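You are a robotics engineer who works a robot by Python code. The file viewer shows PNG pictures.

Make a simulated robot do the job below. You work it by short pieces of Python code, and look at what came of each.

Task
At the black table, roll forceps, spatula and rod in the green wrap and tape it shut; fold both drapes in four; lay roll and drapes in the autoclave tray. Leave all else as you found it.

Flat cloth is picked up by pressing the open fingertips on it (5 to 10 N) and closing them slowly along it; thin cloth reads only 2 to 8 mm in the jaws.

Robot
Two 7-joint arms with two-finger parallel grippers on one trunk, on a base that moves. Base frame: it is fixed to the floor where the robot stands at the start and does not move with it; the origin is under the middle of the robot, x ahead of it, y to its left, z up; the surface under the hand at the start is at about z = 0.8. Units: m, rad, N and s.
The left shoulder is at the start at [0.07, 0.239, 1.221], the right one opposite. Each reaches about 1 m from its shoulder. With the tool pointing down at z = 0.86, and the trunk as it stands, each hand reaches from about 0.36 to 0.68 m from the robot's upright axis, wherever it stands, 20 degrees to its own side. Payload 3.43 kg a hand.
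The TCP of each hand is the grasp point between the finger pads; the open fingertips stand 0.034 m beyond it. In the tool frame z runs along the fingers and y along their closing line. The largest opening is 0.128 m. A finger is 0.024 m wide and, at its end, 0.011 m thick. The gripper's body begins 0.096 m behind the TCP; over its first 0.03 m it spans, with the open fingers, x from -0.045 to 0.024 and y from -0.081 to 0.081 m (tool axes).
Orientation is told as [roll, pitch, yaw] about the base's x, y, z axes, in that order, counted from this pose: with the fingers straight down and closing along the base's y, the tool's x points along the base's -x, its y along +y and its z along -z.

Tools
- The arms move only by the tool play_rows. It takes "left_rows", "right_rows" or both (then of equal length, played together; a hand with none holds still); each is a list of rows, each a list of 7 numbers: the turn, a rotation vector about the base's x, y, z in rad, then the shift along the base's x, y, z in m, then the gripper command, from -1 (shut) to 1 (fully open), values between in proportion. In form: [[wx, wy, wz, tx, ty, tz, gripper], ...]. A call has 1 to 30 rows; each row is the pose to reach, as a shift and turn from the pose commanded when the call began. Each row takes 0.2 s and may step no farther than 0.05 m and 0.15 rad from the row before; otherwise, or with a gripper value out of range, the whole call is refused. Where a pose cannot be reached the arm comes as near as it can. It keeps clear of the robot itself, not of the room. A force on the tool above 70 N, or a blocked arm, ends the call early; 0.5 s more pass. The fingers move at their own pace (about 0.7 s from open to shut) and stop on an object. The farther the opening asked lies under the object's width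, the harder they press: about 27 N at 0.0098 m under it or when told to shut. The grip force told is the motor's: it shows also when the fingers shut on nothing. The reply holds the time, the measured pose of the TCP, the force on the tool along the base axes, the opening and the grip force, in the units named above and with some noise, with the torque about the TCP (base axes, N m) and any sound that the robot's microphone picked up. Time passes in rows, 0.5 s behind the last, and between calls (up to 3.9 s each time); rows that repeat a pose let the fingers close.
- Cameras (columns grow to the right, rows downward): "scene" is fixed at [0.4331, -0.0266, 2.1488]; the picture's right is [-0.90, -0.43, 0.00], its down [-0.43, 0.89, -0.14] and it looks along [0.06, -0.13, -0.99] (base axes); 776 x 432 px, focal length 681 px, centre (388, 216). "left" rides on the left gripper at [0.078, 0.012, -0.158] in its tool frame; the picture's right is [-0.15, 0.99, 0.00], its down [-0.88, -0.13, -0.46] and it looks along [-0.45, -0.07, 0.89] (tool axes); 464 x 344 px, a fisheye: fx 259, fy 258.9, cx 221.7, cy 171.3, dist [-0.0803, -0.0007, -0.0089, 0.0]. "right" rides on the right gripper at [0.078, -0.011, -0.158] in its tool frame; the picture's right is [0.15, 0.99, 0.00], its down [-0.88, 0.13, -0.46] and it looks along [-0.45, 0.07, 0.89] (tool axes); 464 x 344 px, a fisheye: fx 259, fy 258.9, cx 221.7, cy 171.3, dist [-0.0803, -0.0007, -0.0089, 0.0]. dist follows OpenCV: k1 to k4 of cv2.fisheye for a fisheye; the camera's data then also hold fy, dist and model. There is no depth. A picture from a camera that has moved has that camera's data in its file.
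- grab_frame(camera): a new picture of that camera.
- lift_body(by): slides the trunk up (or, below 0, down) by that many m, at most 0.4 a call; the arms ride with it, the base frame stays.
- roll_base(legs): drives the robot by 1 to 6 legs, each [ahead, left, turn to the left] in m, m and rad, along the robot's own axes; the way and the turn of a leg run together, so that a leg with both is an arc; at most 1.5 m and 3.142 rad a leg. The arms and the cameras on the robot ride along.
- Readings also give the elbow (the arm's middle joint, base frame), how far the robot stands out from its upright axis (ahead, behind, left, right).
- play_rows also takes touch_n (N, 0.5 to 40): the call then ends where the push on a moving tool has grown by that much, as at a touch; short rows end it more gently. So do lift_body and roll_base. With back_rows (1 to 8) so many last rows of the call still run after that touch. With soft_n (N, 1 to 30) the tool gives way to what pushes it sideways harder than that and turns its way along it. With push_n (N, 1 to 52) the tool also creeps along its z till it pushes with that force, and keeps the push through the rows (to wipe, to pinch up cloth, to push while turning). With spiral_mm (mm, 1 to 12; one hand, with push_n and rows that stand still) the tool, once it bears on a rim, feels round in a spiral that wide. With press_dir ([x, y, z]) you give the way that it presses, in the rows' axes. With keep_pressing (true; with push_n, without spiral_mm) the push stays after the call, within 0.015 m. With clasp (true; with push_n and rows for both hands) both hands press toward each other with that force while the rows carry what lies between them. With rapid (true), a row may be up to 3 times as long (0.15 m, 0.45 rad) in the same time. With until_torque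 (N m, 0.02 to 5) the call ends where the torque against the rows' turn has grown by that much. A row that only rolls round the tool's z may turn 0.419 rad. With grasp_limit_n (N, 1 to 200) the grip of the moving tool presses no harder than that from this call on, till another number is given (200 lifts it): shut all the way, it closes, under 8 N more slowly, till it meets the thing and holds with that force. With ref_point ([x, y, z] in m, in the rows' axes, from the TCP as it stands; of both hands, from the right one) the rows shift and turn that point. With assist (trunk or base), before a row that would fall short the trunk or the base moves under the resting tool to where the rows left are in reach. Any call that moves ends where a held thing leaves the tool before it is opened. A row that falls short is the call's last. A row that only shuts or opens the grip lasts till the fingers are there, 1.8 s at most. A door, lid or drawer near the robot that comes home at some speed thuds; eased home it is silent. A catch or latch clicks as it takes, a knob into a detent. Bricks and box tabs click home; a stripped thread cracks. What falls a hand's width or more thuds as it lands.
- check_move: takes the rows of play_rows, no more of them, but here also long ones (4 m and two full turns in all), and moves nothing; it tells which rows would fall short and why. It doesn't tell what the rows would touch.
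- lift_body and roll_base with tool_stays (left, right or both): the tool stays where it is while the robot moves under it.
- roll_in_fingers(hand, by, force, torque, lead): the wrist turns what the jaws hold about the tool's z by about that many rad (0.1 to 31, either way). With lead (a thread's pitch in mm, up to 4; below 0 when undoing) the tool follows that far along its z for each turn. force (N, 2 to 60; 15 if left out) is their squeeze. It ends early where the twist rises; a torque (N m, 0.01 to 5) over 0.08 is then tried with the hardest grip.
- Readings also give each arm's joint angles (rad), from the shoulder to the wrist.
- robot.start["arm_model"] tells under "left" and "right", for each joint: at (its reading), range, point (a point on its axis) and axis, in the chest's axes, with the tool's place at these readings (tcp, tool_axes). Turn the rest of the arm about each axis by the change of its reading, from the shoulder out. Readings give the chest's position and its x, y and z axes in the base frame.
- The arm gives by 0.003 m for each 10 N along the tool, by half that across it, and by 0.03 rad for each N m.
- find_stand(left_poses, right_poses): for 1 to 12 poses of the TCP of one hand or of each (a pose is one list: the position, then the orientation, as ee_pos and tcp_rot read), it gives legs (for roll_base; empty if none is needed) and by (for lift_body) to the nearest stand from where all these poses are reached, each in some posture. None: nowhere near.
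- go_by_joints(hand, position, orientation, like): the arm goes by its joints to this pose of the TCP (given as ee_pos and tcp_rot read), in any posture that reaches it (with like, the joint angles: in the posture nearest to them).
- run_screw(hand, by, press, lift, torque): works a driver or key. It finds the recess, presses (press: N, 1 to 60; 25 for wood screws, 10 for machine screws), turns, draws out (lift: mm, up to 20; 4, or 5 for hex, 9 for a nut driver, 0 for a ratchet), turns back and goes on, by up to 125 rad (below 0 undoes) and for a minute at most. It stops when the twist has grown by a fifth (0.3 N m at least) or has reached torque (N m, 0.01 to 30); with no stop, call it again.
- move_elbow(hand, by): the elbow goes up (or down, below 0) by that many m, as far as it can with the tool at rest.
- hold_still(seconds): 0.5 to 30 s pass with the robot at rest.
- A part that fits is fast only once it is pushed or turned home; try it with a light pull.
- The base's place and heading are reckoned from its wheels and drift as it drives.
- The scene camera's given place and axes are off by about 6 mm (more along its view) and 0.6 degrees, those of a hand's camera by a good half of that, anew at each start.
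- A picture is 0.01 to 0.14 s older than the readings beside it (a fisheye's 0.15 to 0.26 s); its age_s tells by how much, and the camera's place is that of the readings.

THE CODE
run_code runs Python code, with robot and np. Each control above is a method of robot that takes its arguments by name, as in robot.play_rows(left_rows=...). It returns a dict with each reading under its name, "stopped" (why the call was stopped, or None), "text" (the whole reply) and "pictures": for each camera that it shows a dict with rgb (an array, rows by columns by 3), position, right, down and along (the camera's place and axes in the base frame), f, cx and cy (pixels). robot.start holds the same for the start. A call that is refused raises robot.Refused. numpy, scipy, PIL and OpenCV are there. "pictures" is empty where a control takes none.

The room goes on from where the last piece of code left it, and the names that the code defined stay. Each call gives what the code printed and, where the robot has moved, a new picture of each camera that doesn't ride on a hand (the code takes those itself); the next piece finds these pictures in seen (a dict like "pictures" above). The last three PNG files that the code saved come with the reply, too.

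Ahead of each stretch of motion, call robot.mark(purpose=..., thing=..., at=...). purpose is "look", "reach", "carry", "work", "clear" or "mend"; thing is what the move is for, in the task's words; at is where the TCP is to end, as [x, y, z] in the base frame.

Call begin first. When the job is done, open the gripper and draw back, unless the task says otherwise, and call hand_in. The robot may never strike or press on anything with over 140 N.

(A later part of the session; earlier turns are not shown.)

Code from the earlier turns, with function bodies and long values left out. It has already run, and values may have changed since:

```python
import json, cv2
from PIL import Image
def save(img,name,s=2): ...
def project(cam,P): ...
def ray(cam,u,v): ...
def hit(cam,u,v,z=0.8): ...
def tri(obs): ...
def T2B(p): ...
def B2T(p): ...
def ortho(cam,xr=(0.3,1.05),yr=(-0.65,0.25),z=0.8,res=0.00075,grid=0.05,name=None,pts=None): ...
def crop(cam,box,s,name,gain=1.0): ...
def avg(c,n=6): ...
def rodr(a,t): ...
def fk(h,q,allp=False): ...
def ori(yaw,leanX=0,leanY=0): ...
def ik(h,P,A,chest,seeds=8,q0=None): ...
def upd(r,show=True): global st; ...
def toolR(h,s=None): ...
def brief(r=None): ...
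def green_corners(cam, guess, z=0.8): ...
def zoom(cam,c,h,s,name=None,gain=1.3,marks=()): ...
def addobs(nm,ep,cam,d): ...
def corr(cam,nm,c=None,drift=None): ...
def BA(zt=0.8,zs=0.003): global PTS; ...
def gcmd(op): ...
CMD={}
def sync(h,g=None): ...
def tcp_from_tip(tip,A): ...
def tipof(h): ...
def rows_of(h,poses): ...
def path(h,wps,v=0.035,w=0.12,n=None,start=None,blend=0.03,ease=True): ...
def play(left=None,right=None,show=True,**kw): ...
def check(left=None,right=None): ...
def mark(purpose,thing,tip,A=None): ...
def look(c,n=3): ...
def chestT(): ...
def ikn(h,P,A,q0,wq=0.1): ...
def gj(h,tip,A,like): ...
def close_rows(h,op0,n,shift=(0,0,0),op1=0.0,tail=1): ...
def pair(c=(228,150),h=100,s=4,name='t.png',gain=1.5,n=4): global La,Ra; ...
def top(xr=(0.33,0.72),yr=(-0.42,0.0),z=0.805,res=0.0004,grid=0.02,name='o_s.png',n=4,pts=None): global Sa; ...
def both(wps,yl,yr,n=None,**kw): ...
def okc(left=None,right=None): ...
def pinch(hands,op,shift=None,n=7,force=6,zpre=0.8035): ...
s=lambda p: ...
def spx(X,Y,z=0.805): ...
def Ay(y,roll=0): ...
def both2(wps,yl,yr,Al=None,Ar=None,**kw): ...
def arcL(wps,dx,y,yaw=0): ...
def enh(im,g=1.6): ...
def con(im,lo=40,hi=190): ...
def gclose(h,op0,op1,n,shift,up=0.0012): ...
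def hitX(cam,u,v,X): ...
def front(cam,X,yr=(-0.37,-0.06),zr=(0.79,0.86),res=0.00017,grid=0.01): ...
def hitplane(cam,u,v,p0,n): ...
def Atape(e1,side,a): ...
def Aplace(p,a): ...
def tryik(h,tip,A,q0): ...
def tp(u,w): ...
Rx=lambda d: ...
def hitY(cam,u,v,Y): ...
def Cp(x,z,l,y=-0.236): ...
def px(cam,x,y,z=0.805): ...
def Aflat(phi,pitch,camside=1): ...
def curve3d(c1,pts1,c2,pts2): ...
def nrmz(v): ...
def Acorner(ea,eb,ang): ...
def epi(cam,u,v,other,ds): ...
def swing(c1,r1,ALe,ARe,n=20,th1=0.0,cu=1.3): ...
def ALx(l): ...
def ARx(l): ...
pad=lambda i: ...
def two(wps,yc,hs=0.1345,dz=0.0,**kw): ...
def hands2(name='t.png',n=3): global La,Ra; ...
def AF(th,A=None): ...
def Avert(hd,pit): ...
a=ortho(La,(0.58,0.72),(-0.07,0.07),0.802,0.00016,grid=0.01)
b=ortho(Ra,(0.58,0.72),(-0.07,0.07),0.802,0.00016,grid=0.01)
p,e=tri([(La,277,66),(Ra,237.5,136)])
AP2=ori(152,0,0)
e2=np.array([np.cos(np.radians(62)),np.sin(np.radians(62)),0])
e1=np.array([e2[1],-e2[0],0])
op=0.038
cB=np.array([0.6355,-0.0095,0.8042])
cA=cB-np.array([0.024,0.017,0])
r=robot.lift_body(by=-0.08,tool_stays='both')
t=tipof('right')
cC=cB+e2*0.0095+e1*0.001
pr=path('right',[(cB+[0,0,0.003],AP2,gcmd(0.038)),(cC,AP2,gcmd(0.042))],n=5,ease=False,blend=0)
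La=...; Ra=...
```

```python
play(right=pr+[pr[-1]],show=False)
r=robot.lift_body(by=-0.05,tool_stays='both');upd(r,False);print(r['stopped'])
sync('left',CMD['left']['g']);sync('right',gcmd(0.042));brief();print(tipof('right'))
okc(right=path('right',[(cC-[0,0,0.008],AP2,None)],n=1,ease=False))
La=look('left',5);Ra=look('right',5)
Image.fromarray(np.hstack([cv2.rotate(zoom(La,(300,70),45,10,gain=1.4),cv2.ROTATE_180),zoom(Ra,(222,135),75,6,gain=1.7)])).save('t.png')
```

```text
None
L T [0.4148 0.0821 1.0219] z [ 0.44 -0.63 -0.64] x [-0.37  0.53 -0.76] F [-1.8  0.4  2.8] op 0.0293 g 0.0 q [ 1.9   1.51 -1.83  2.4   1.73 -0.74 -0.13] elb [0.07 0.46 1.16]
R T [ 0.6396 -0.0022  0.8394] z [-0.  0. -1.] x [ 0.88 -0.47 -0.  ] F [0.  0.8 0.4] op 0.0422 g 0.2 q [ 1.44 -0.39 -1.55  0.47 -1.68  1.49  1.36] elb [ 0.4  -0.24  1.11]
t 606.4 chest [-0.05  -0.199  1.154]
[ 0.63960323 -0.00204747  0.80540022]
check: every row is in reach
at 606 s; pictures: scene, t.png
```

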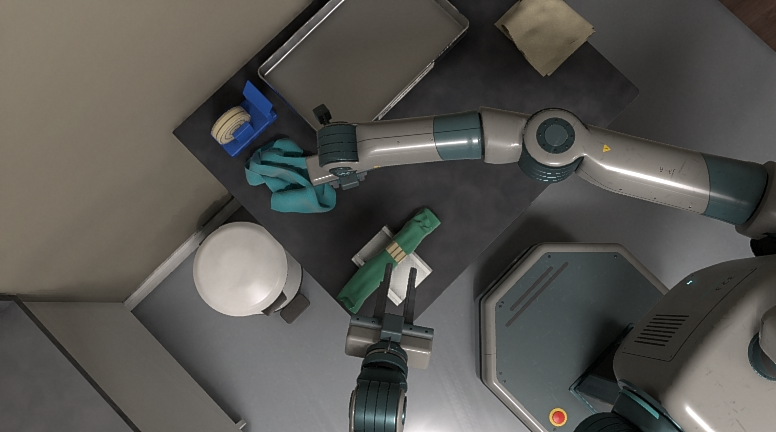

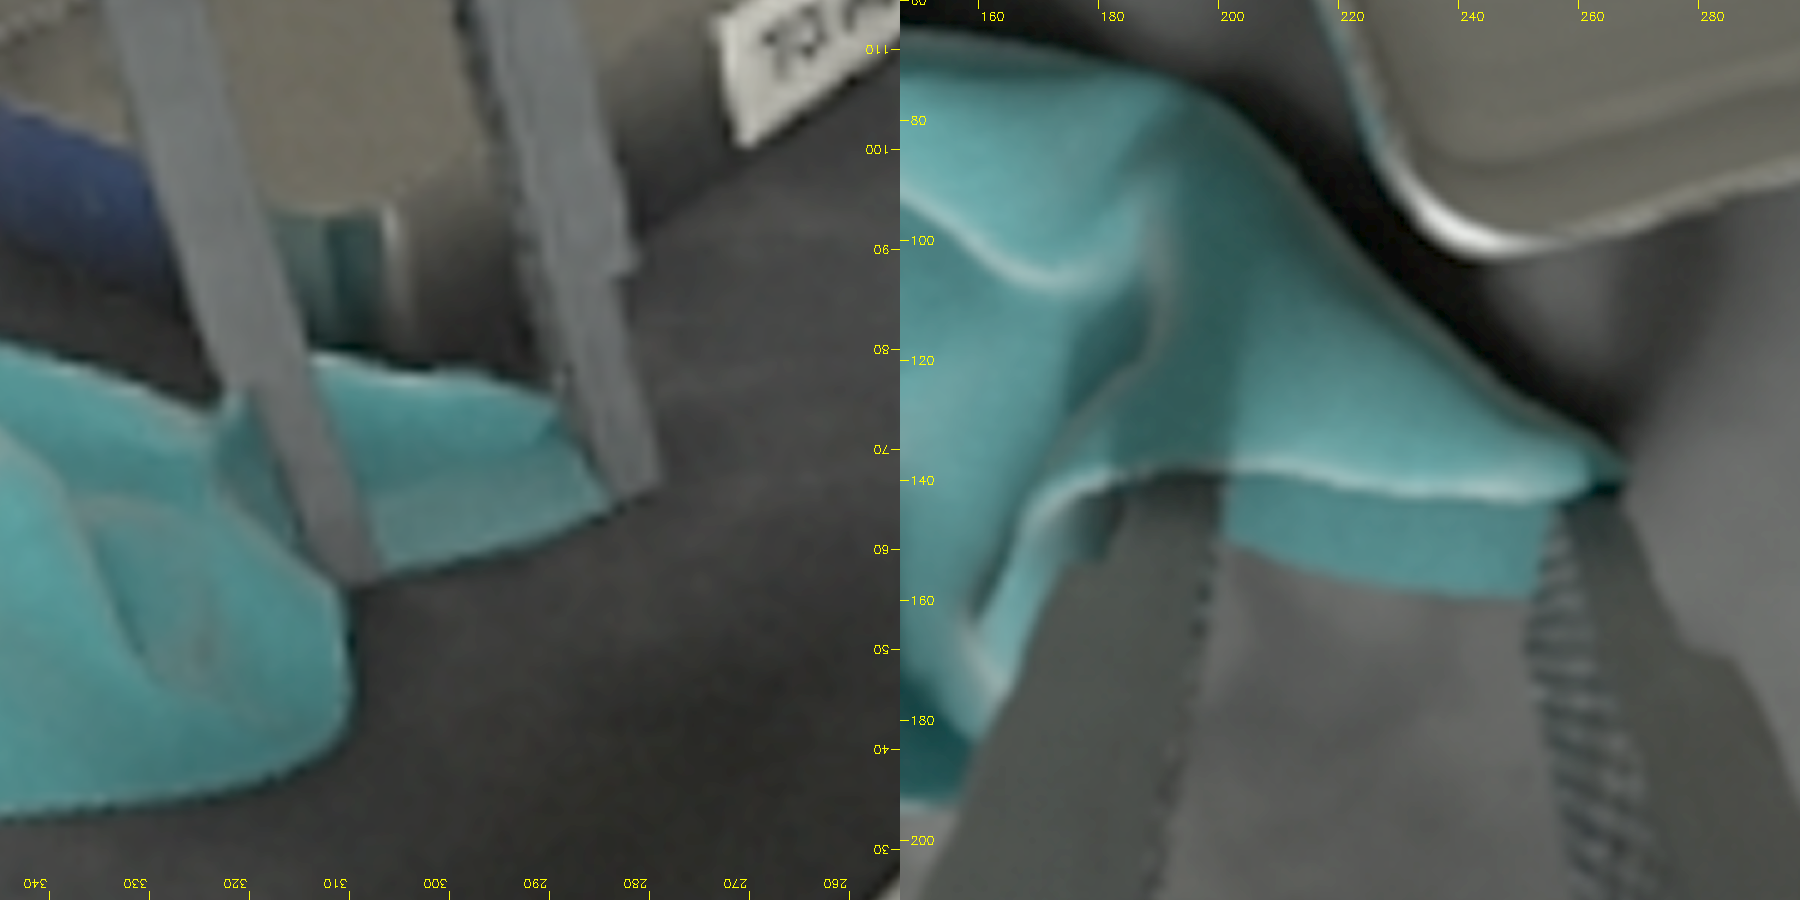

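```python
r=pinch(['right'],0.042,shift={'right':-e2*0.008},n=9,force=6)
La=look('left',5);Ra=look('right',5)
Image.fromarray(np.hstack([cv2.rotate(zoom(La,(300,70),45,10,gain=1.4),cv2.ROTATE_180),zoom(Ra,(222,135),75,6,gain=1.7)])).save('t.png')
```

```text
pressed {'right': (array([ 0.6397, -0.0025,  0.8016]), [0.8, 0.2, 6.6])}
STOPPED: stopped in row 8 (right hand): the held thing left the tool; the commanded pose is now the measured one
L T [0.4148 0.0822 1.0219] z [ 0.44 -0.63 -0.64] x [-0.37  0.53 -0.76] F [-2.3  0.2  2.8] op 0.0293 g 0.1 q [ 1.9   1.51 -1.83  2.4   1.73 -0.74 -0.13] elb [0.07 0.46 1.16]
R T [ 0.6372 -0.0081  0.8358] z [-0.  0. -1.] x [ 0.89 -0.46 -0.  ] F [-0.3  1.1  2.2] op 0.0046 g 0.6 q [ 1.44 -0.36 -1.56  0.55 -1.69  1.49  1.4 ] elb [ 0.4  -0.26  1.1 ]
t 612.3 chest [-0.05  -0.199  1.154]
at 612 s; pictures: scene, t.png
```

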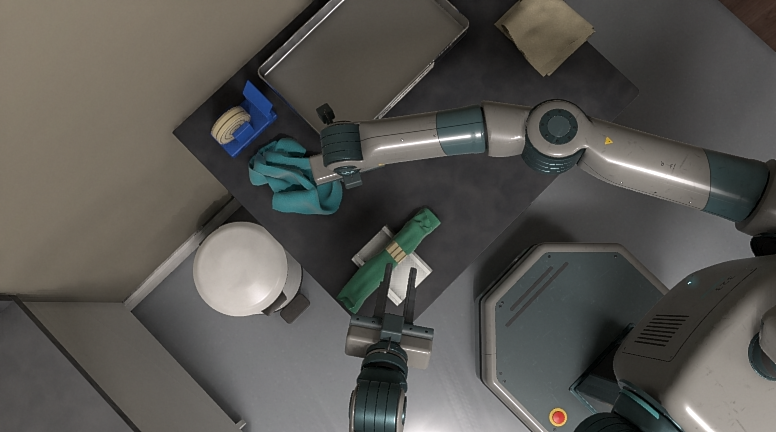

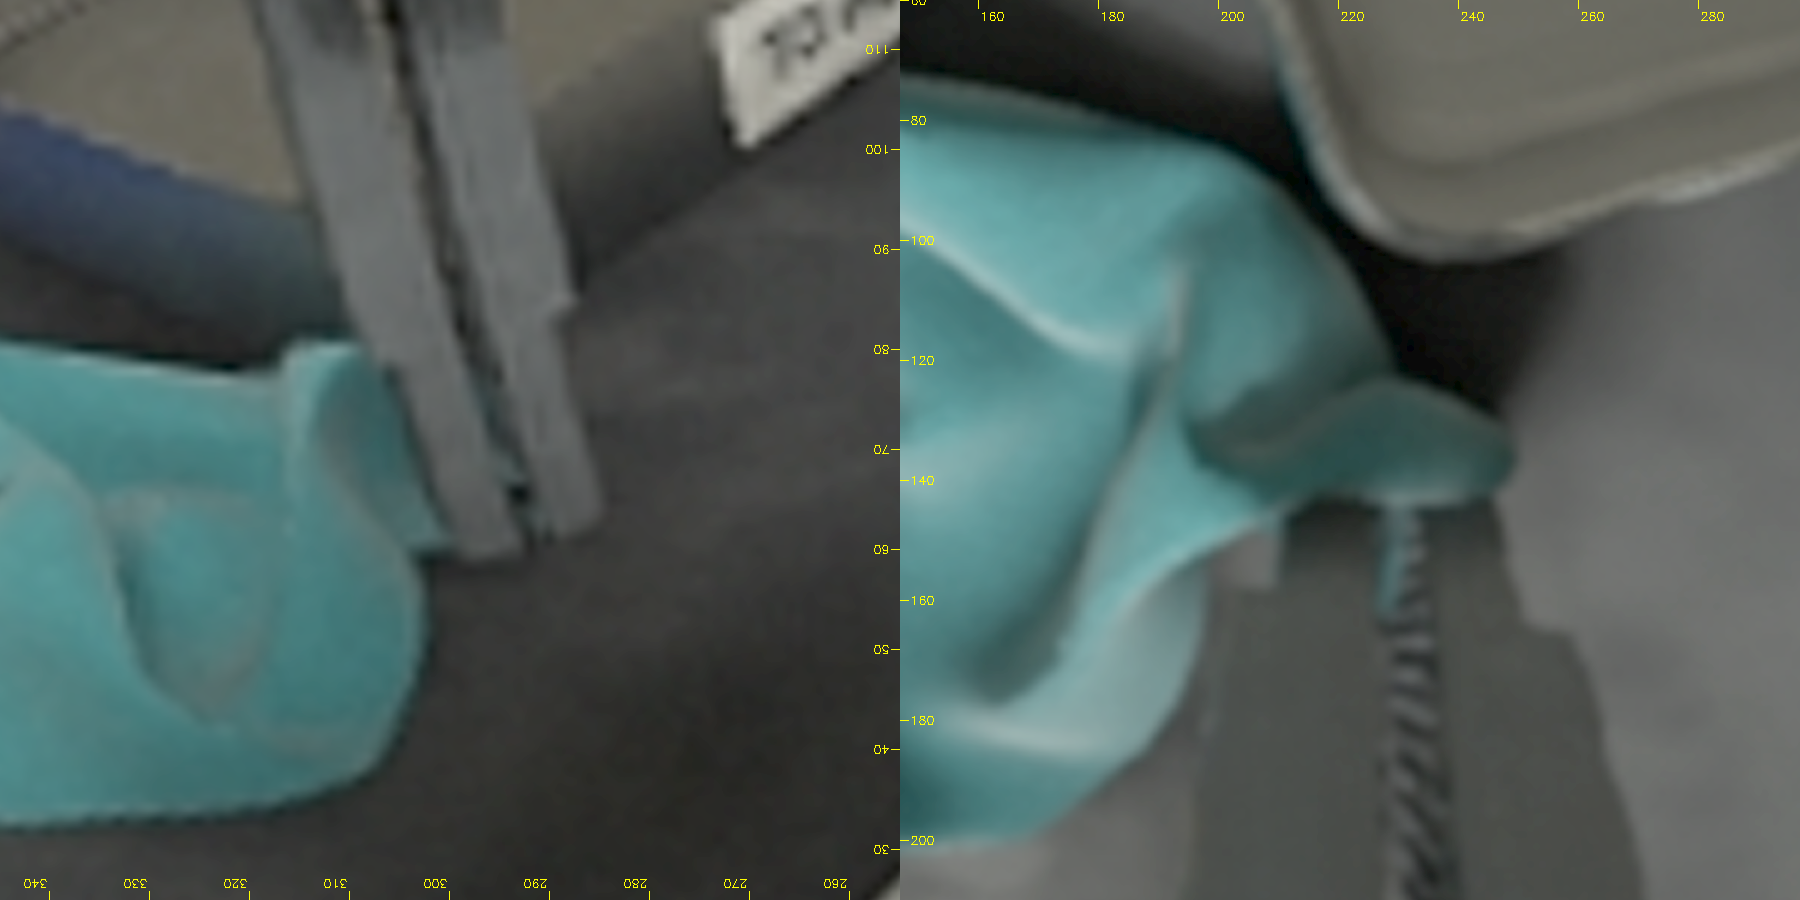

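```python
c=CMD['right']
play(right=[(c['p'],c['A'],-1)]*2)
La=look('left',5);Ra=look('right',5)
Image.fromarray(np.hstack([cv2.rotate(zoom(La,(300,70),45,10,gain=1.4),cv2.ROTATE_180),zoom(Ra,(222,135),75,6,gain=1.7)])).save('t.png')
```

```text
L T [0.4147 0.0824 1.022 ] z [ 0.44 -0.63 -0.64] x [-0.37  0.53 -0.76] F [-1.8  0.5  2.8] op 0.0293 g 0.0 q [ 1.9   1.51 -1.83  2.4   1.73 -0.74 -0.13] elb [0.07 0.46 1.16]
R T [ 0.6367 -0.0083  0.8359] z [ 0.01  0.01 -1.  ] x [ 0.89 -0.46  0.  ] F [-0.1  0.5  1.6] op 0.0027 g 27.3 q [ 1.44 -0.35 -1.56  0.57 -1.69  1.49  1.41] elb [ 0.4  -0.26  1.1 ]
t 613.0 chest [-0.05  -0.199  1.154]
at 613 s; pictures: scene, t.png
```

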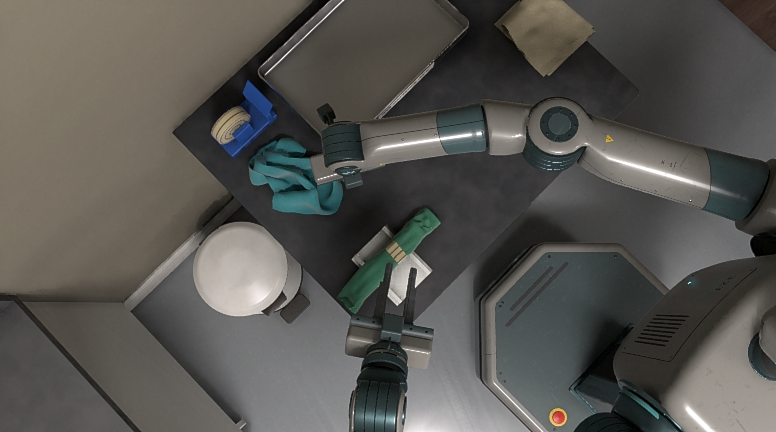

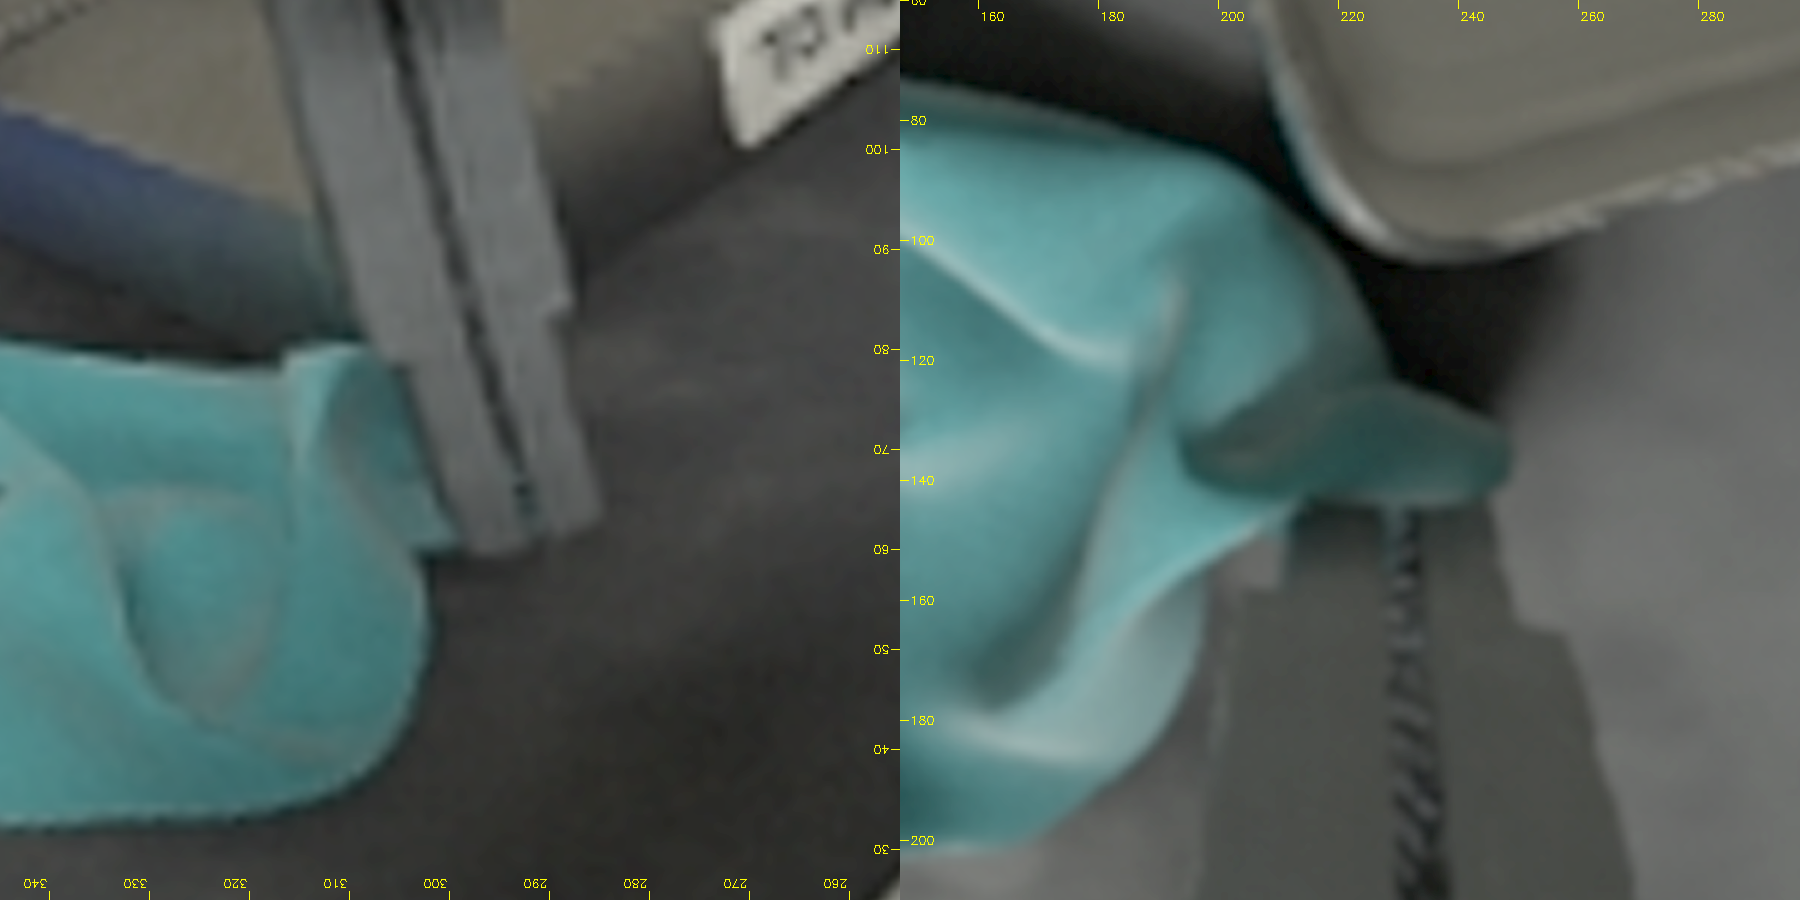

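```python
HP=np.array([0.55,-0.22,1.20]);AH=ori(255,0,0)
mark('carry','teal drape',HP,AH)
r=robot.lift_body(by=0.08);upd(r,False);print(r['stopped'])
sync('left',CMD['left']['g']);sync('right',-1);brief()
pr=path('right',[([0.60,-0.025,1.0],ori(170),-1),([0.58,-0.07,1.14],ori(205),-1),(HP,AH,-1)],n=28,blend=0.04)
if okc(right=pr):
    play(right=pr)
    hands2();Sa=look('scene',3)
```

```text
None
L T [0.4151 0.0826 1.1011] z [ 0.44 -0.63 -0.64] x [-0.37  0.53 -0.76] F [-2.1  0.4  2.8] op 0.0293 g 0.1 q [ 1.95  1.51 -1.88  2.4   1.73 -0.74 -0.13] elb [0.07 0.46 1.24]
R T [ 0.6371 -0.008   0.9151] z [ 0.01  0.01 -1.  ] x [ 0.89 -0.46  0.  ] F [ 0.3  1.1 -0.2] op 0.0027 g 27.0 q [ 1.44 -0.35 -1.56  0.57 -1.68  1.49  1.41] elb [ 0.41 -0.26  1.18]
t 614.6 chest [-0.049 -0.199  1.232]
check: every row is in reach
L T [0.4148 0.0824 1.1015] z [ 0.44 -0.63 -0.64] x [-0.37  0.53 -0.76] F [-1.7  0.2  3. ] op 0.0293 g 0.0 q [ 1.94  1.52 -1.88  2.4   1.73 -0.73 -0.13] elb [0.07 0.46 1.25]
R T [ 0.5494 -0.22    1.2349] z [-0. -0. -1.] x [ 0.26  0.97 -0.  ] F [-0.   0.9 -0.4] op 0.0027 g 27.6 q [ 1.98  0.27 -1.55  1.45 -1.19  1.74 -0.09] elb [ 0.4  -0.52  1.4 ]
t 620.8 chest [-0.05  -0.2    1.234]
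at 621 s; pictures: scene, t.png
```

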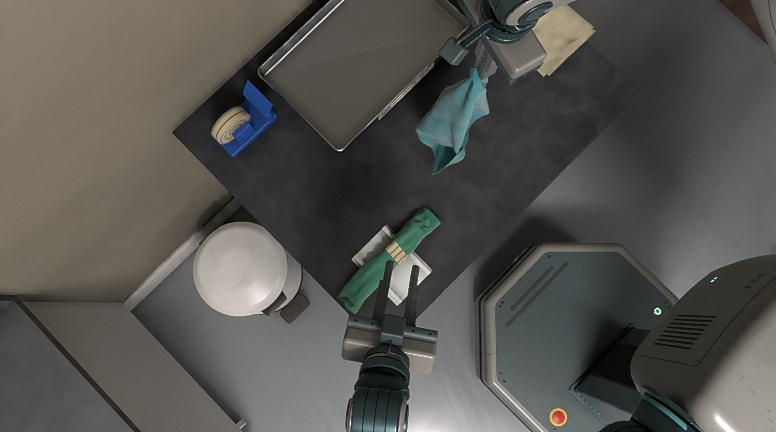

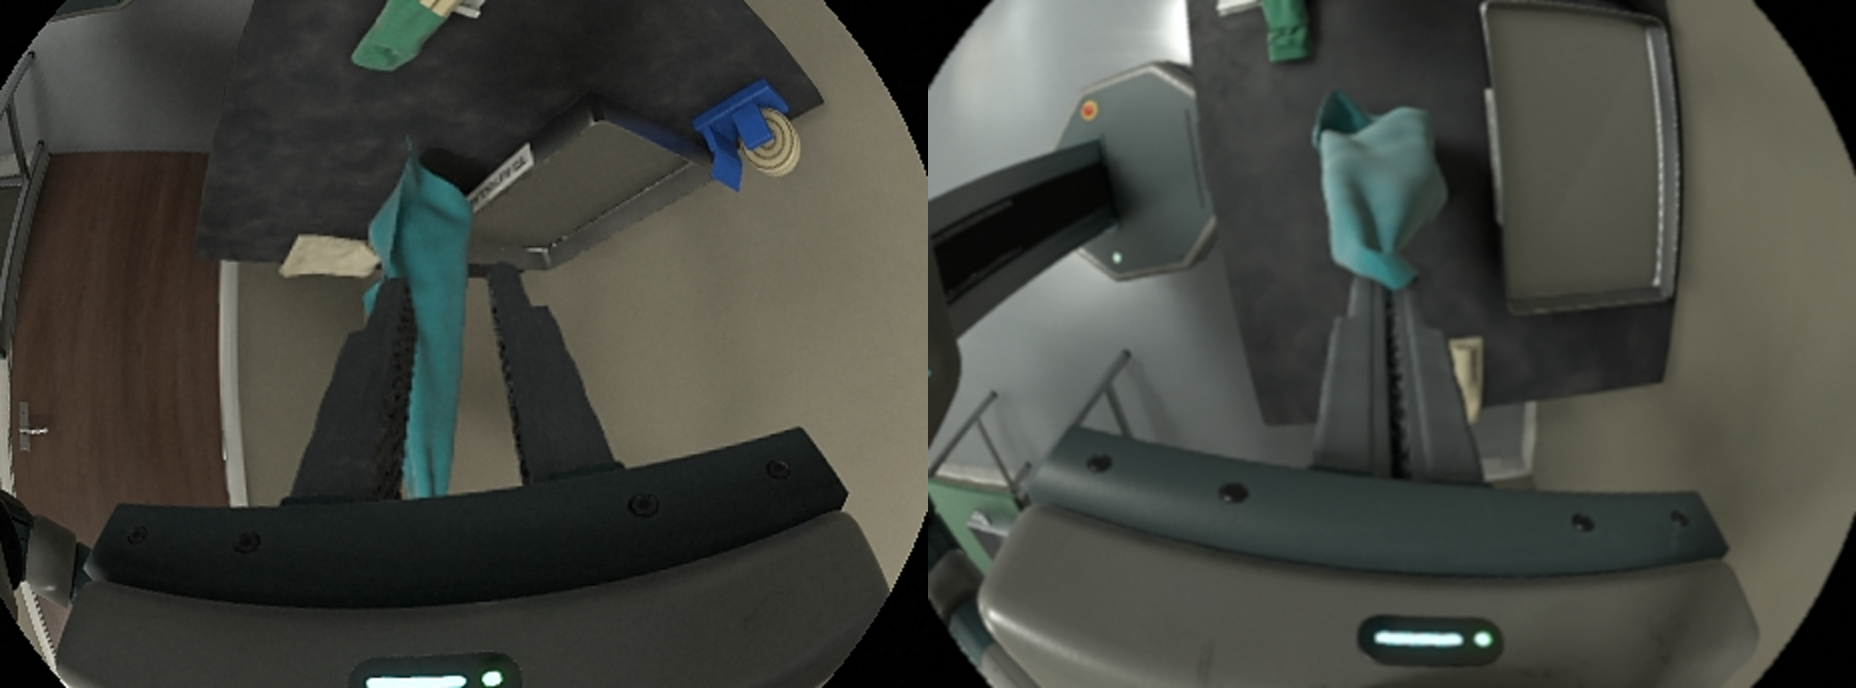

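```python
def three(cs=(455,120),hs=62,cl=(212,135),hl=72,cr=(228,100),hr=62,n=5):
    global Sa,La,Ra
    Sa=look('scene',n);La=look('left',n);Ra=look('right',n)
    Image.fromarray(con(zoom(Sa,cs,hs,int(1000/(2*hs)),gain=1.0),5,190)).save('s.png')
    a=con(zoom(La,cl,hl,int(980/(2*hl)),gain=1.0),5,160);b=con(zoom(Ra,cr,hr,int(980/(2*hr)),gain=1.0),5,190)
    H=max(a.shape[0],b.shape[0]);pad=lambda i:np.pad(i,((0,H-i.shape[0]),(0,0),(0,0)))
    Image.fromarray(np.hstack([pad(a),pad(b)])).save('t.png')
three()
```

```text
at 621 s; pictures: s.png, t.png
```

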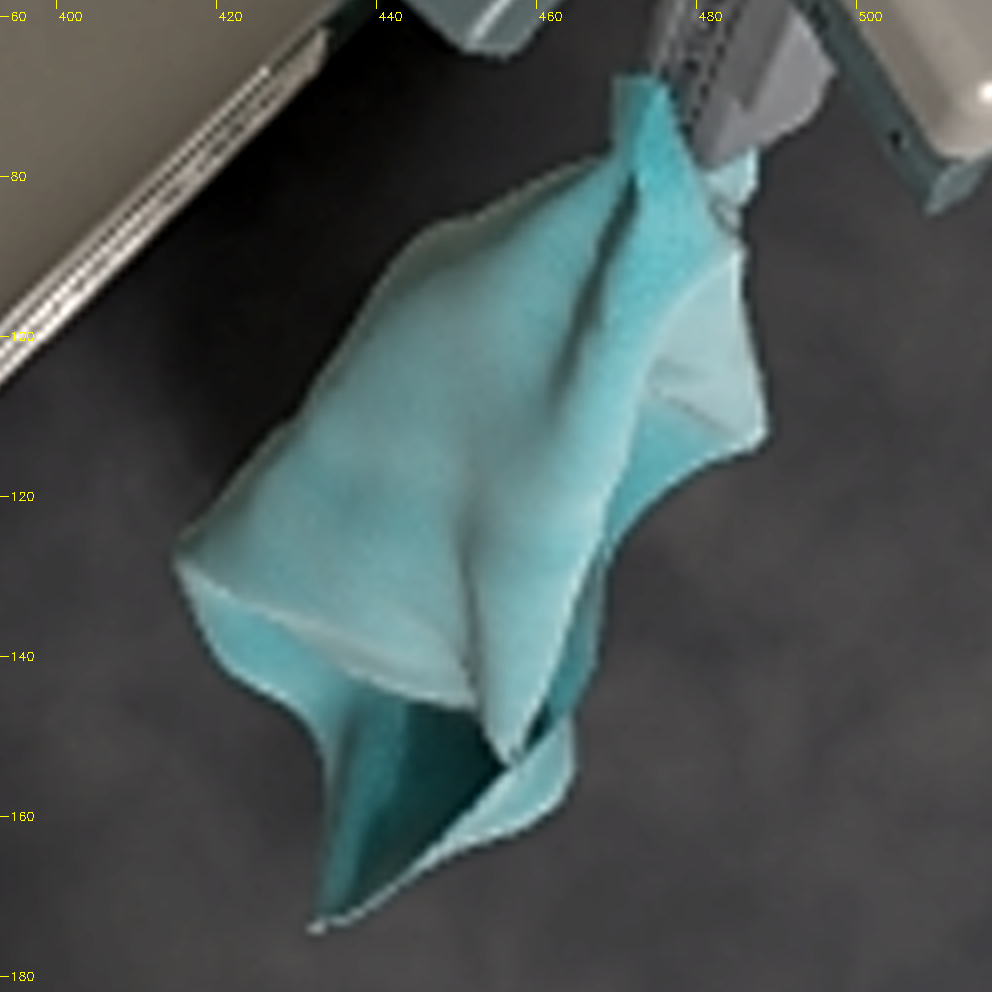

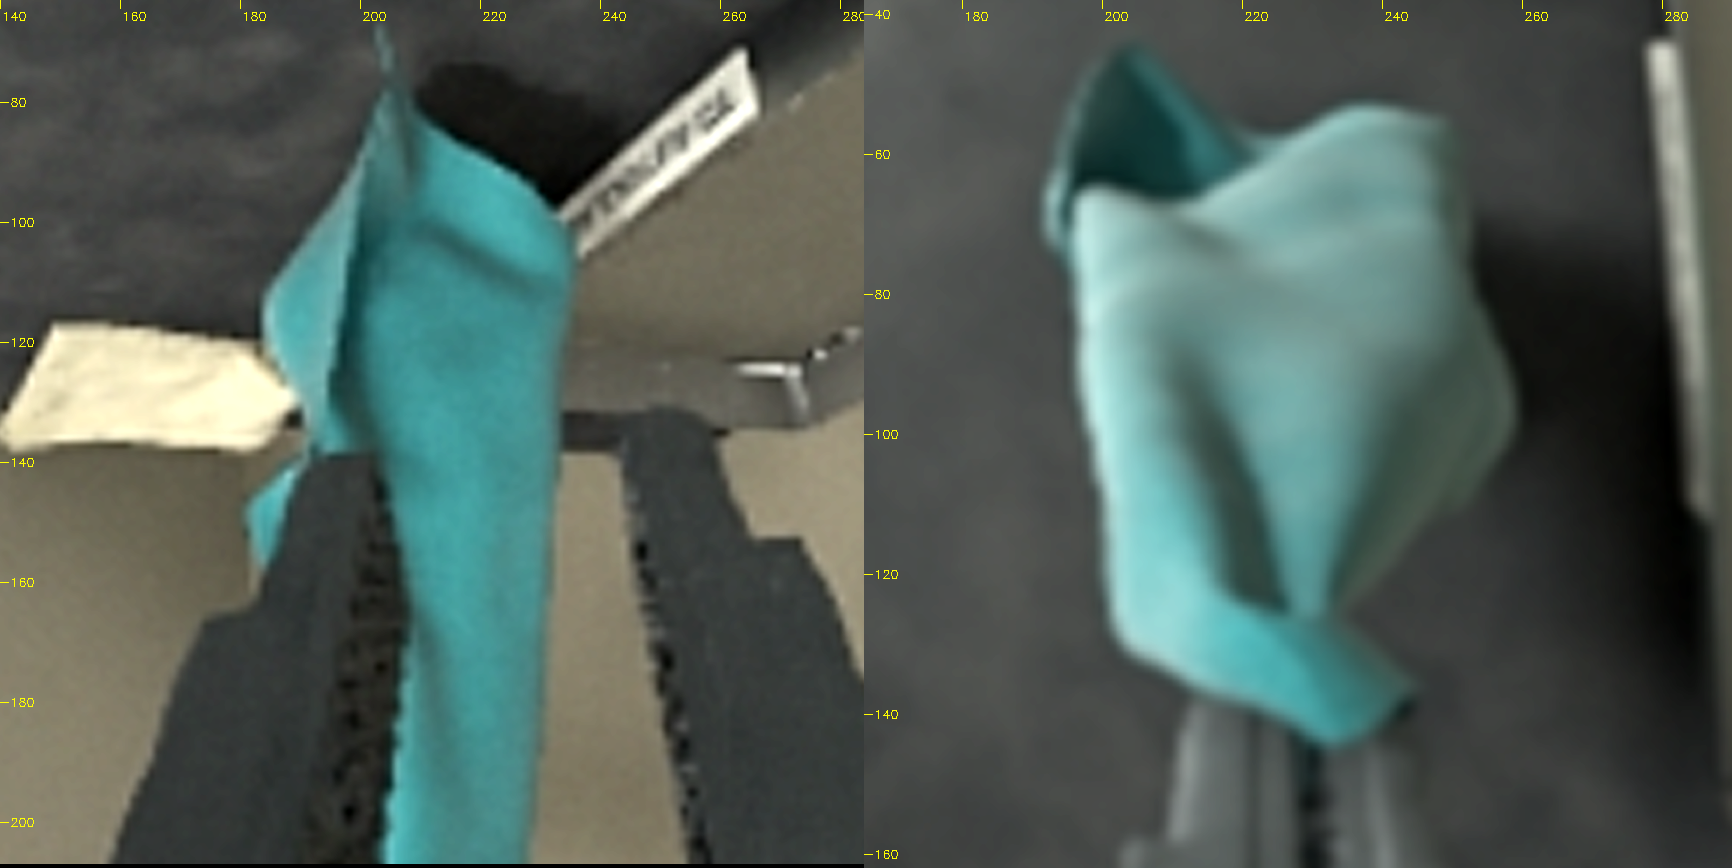

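```python
for nm,obs in dict(tip=[(Sa,432.5,174),(Ra,204,44),(La,202.5,68)],D=[(Sa,457,153),(Ra,198,64.5)],fold=[(Sa,415,128),(Ra,249,55),(La,236,102)],other=[(Sa,489,112),(La,181,149)]).items():
    p,e=tri(obs);print(nm,B2T(p).round(4),e,'L',project(La,p).round(1),'dist',np.linalg.norm(B2T(p)-tipof('right')).round(3))
E=curve3d(Sa,[(457,153),(461,143),(465,130),(469,118),(474,102),(485,90),(481,82)],Ra,[(198,64.5),(196,70),(197,90),(200,110),(202,129),(215,137),(232,144)]);print(E)
print([project(La,T2B(p[:3])).round(0) for p in E])
F=curve3d(Sa,[(457,153),(453,147),(445,145),(435,140),(425,134),(415,128)],Ra,[(198,64.5),(205,66),(213,66),(225,58),(237,53),(249,55)]);print(F)
print([project(La,T2B(p[:3])).round(0) for p in F])
La=look('left',8)
Image.fromarray(con(cv2.rotate(zoom(La,(207,120),55,10,gain=1.0),cv2.ROTATE_180),15,120)).save('t.png')
```

```text
tip [ 0.5176 -0.1216  0.8512] [array([0.3, 1. ]), array([0. , 0.8]), array([1.1, 0.1])] L [203.6  68.1] dist 0.365
D [ 0.5086 -0.1605  0.9538] [array([-1.3, -0. ]), array([-0.9,  1. ])] L [194.1 124.7] dist 0.257
fold [ 0.6022 -0.153   0.8951] [array([-0.3, -0. ]), array([-0.4,  0.3]), array([0.2, 0. ])] L [236.2 102. ] dist 0.318
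other [ 0.5183 -0.2536  0.9673] [array([0.1, 0.1]), array([ 0.1, -0. ])] L [181.1 149. ] dist 0.238
[[ 0.5075 -0.1637  0.9472  0.    ]
 [ 0.5107 -0.168   1.0022  0.1   ]
 [ 0.5164 -0.1737  1.0602  0.1   ]
 [ 0.5209 -0.1794  1.1072  0.1   ]
 [ 0.5272 -0.187   1.161   0.    ]
 [ 0.5277 -0.2095  1.169   0.    ]
 [ 0.5358 -0.2016  1.2052  0.1   ]]
[array([193., 122.]), array([195., 152.]), array([200., 185.]), array([204., 212.]), array([208., 242.]), array([203., 247.]), array([212., 265.])]
[[ 0.5086 -0.1605  0.9538  1.3   ]
 [ 0.518  -0.1603  0.9729  0.    ]
 [ 0.5362 -0.1654  0.9182  0.    ]
 [ 0.5538 -0.1551  0.935   0.1   ]
 [ 0.5732 -0.1476  0.9454  0.1   ]
 [ 0.6006 -0.1518  0.9025  0.    ]]
[array([194., 125.]), array([200., 135.]), array([205., 110.]), array([217., 117.]), array([228., 121.]), array([236., 105.])]
at 621 s; pictures: t.png
```

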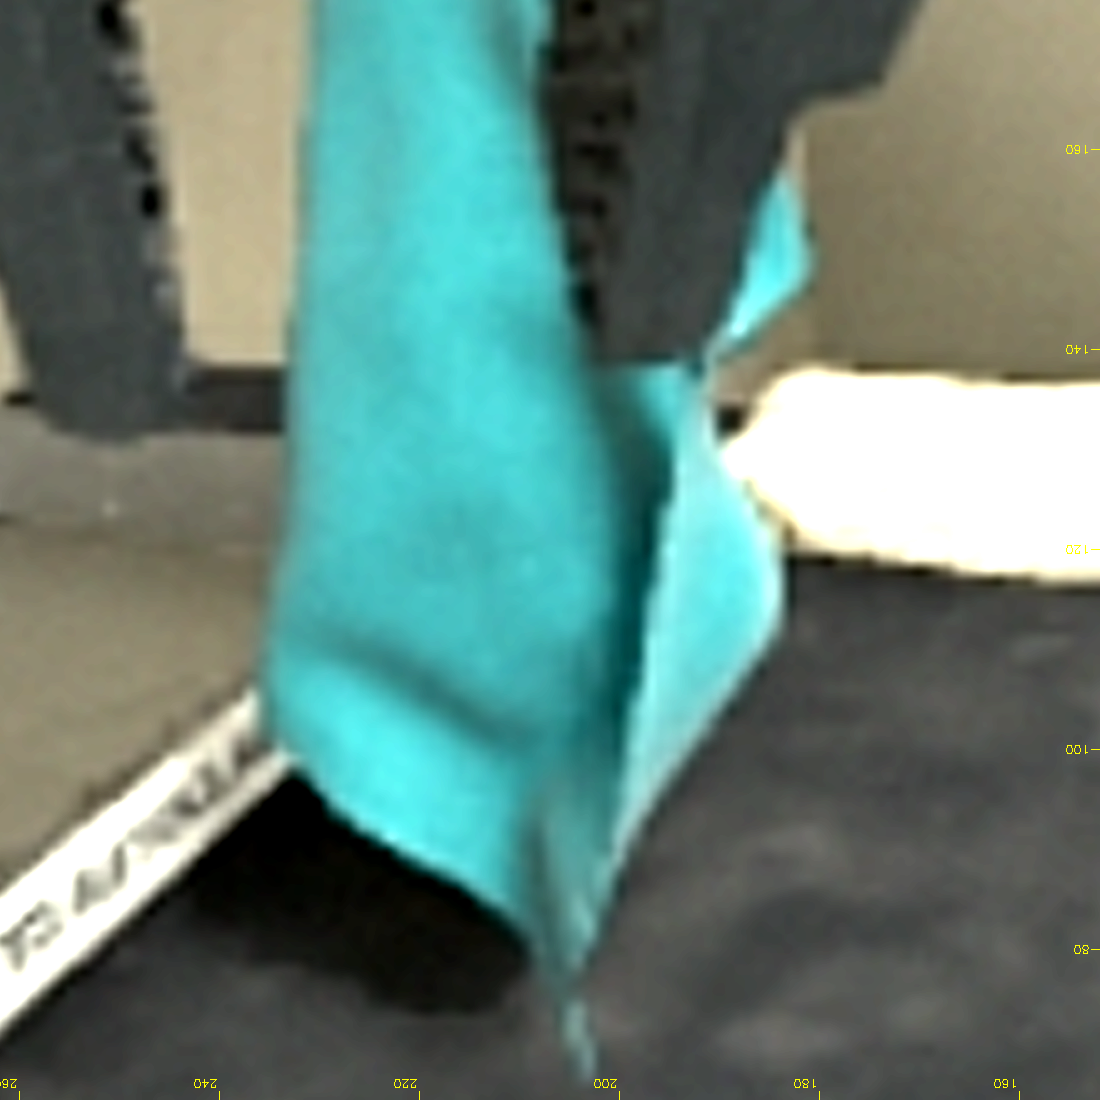

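```python
pr=path('right',[([0.55,-0.21,1.158],AH,-1)],n=6)
play(right=pr+[pr[-1]]*8)
three(cs=(455,115),cl=(205,135))
```

```text
L T [0.4146 0.0824 1.1016] z [ 0.44 -0.63 -0.64] x [-0.37  0.53 -0.76] F [-1.5  0.2  2.7] op 0.0293 g 0.0 q [ 1.94  1.52 -1.88  2.4   1.73 -0.73 -0.13] elb [0.07 0.46 1.25]
R T [ 0.5492 -0.2105  1.1928] z [-0. -0. -1.] x [ 0.26  0.97 -0.  ] F [0.2 0.8 0.1] op 0.0027 g 27.0 q [ 1.92  0.27 -1.57  1.5  -1.24  1.69 -0.05] elb [ 0.41 -0.52  1.38]
t 623.9 chest [-0.05  -0.2    1.234]
at 624 s; pictures: scene, s.png, t.png
```

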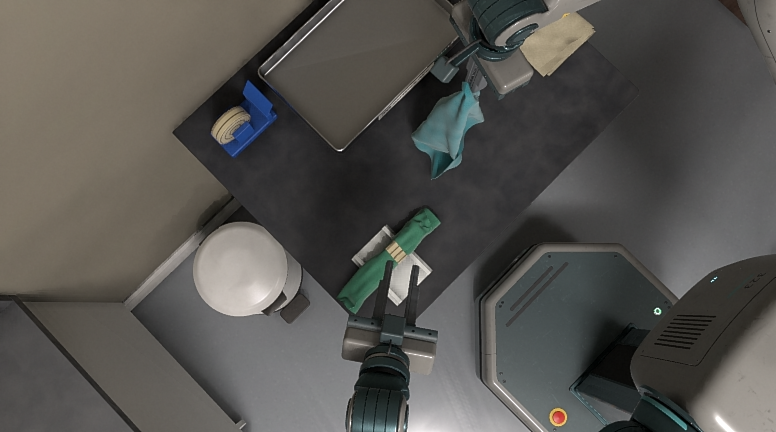

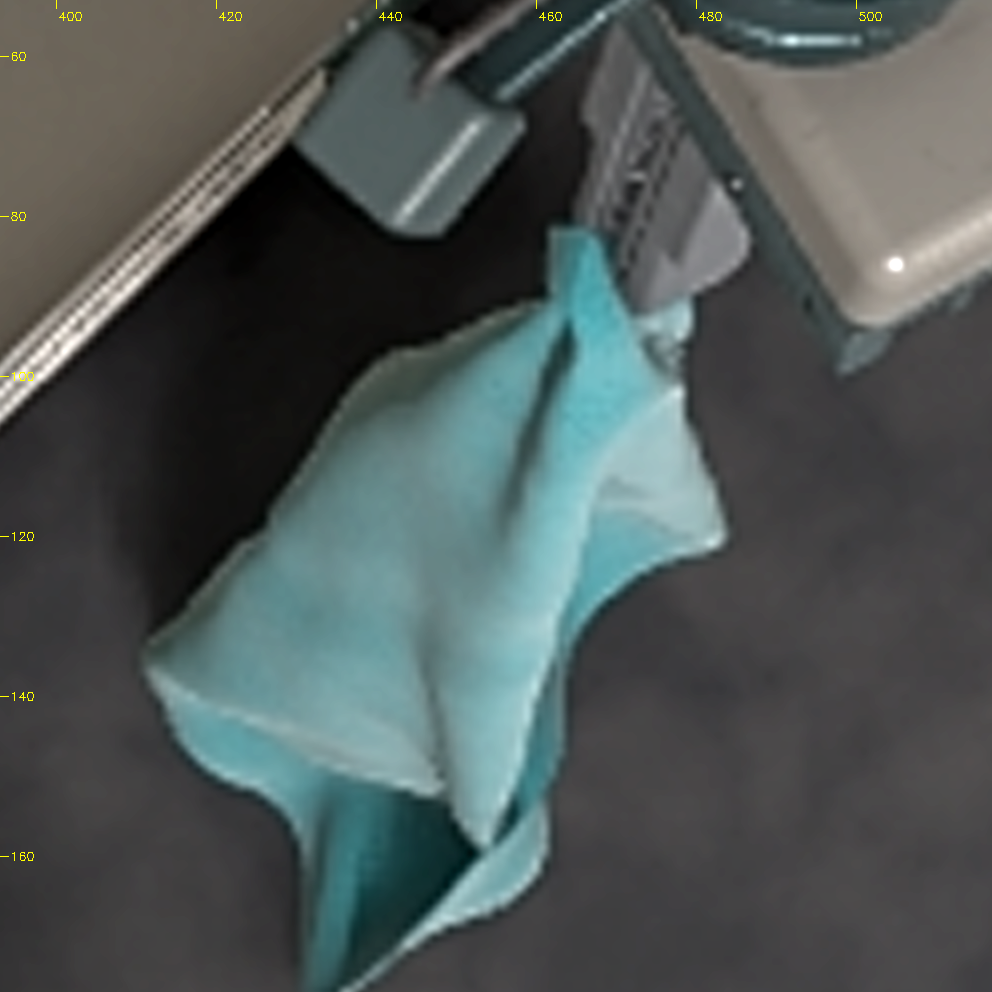

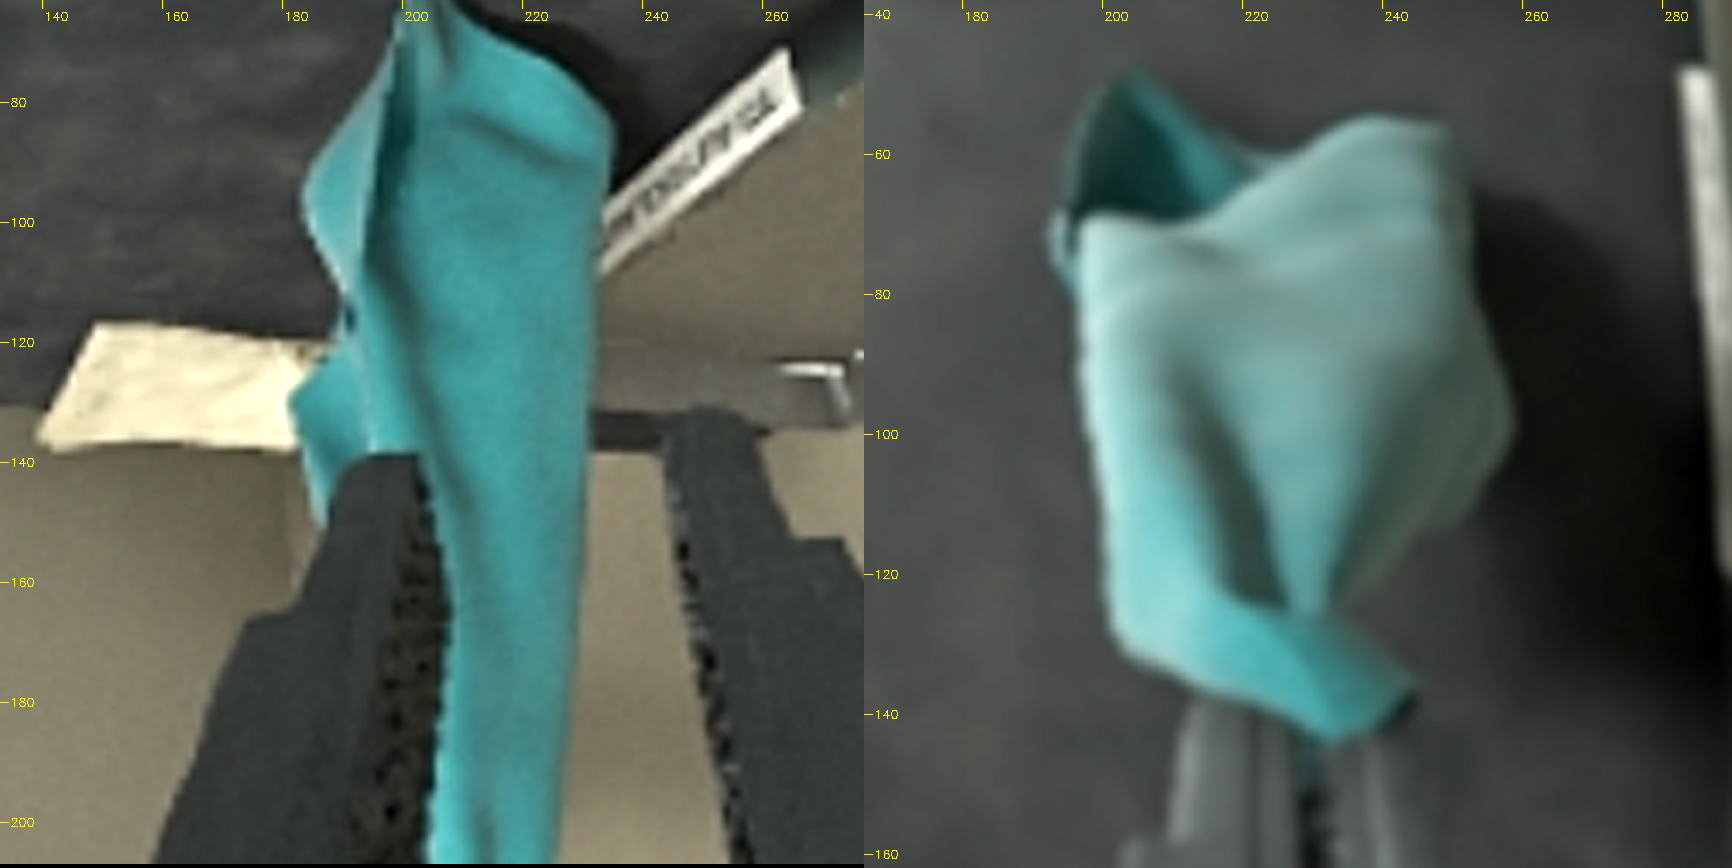

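```python
Sa=look('scene',12);La=look('left',12);Ra=look('right',8)
for nm,obs in dict(D=[(Sa,454,159),(Ra,198,68)],fold=[(Sa,411,136),(Ra,249,56),(La,235,85)],other=[(Sa,483,120),(La,181,130)],flange=[(Sa,461,161),(La,183.5,96),(Ra,192.5,72)]).items():
    p,e=tri(obs);print(nm,B2T(p).round(4),e,'L',project(La,p).round(1),'dist',np.linalg.norm(B2T(p)-tipof('right')).round(3))
ep=epi(Sa,454,159,La,np.arange(1.2,1.36,0.02));print(np.round(ep,1),[B2T(np.array(Sa['position'])+ray(Sa,454,159)*d).round(3) for d in np.arange(1.2,1.36,0.02)])
a=con(cv2.rotate(zoom(La,(203,100),42,12,gain=1.0,marks=ep),cv2.ROTATE_180),15,110)
b=con(zoom(Sa,(448,150),35,14,gain=1.0),15,170)
Image.fromarray(np.hstack([a[:980],b])).save('t.png')
```

```text
D [ 0.5078 -0.1572  0.9153] [array([-1.5,  0.1]), array([-1. ,  1.2])] L [193.  105.1] dist 0.253
fold [ 0.6014 -0.145   0.8579] [array([ 0.1, -0. ]), array([-0.3,  0.2]), array([ 0.5, -0. ])] L [235.5  85. ] dist 0.312
other [ 0.5189 -0.2478  0.9264] [array([0.3, 0.1]), array([ 0.3, -0. ])] L [181.3 130. ] dist 0.237
flange [ 0.4955 -0.1669  0.8923] [array([-1.5,  1.7]), array([0.8, 0.2]), array([-0.4,  2.4])] L [184.3  96.2] dist 0.275
[[195.3 139.3]
 [194.2 129.7]
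 [193.2 120.7]
 [192.3 112.1]
 [191.5 104.1]
 [190.8  96.5]
 [190.1  89.4]
 [189.4  82.6]
 [188.8  76.3]] [array([ 0.5  , -0.142,  0.99 ]), array([ 0.502, -0.147,  0.97 ]), array([ 0.503, -0.151,  0.951]), array([ 0.505, -0.156,  0.931]), array([ 0.506, -0.16 ,  0.912]), array([ 0.508, -0.164,  0.892]), array([ 0.509, -0.169,  0.873]), array([ 0.511, -0.173,  0.854]), array([ 0.512, -0.178,  0.834])]
at 624 s; pictures: t.png
```

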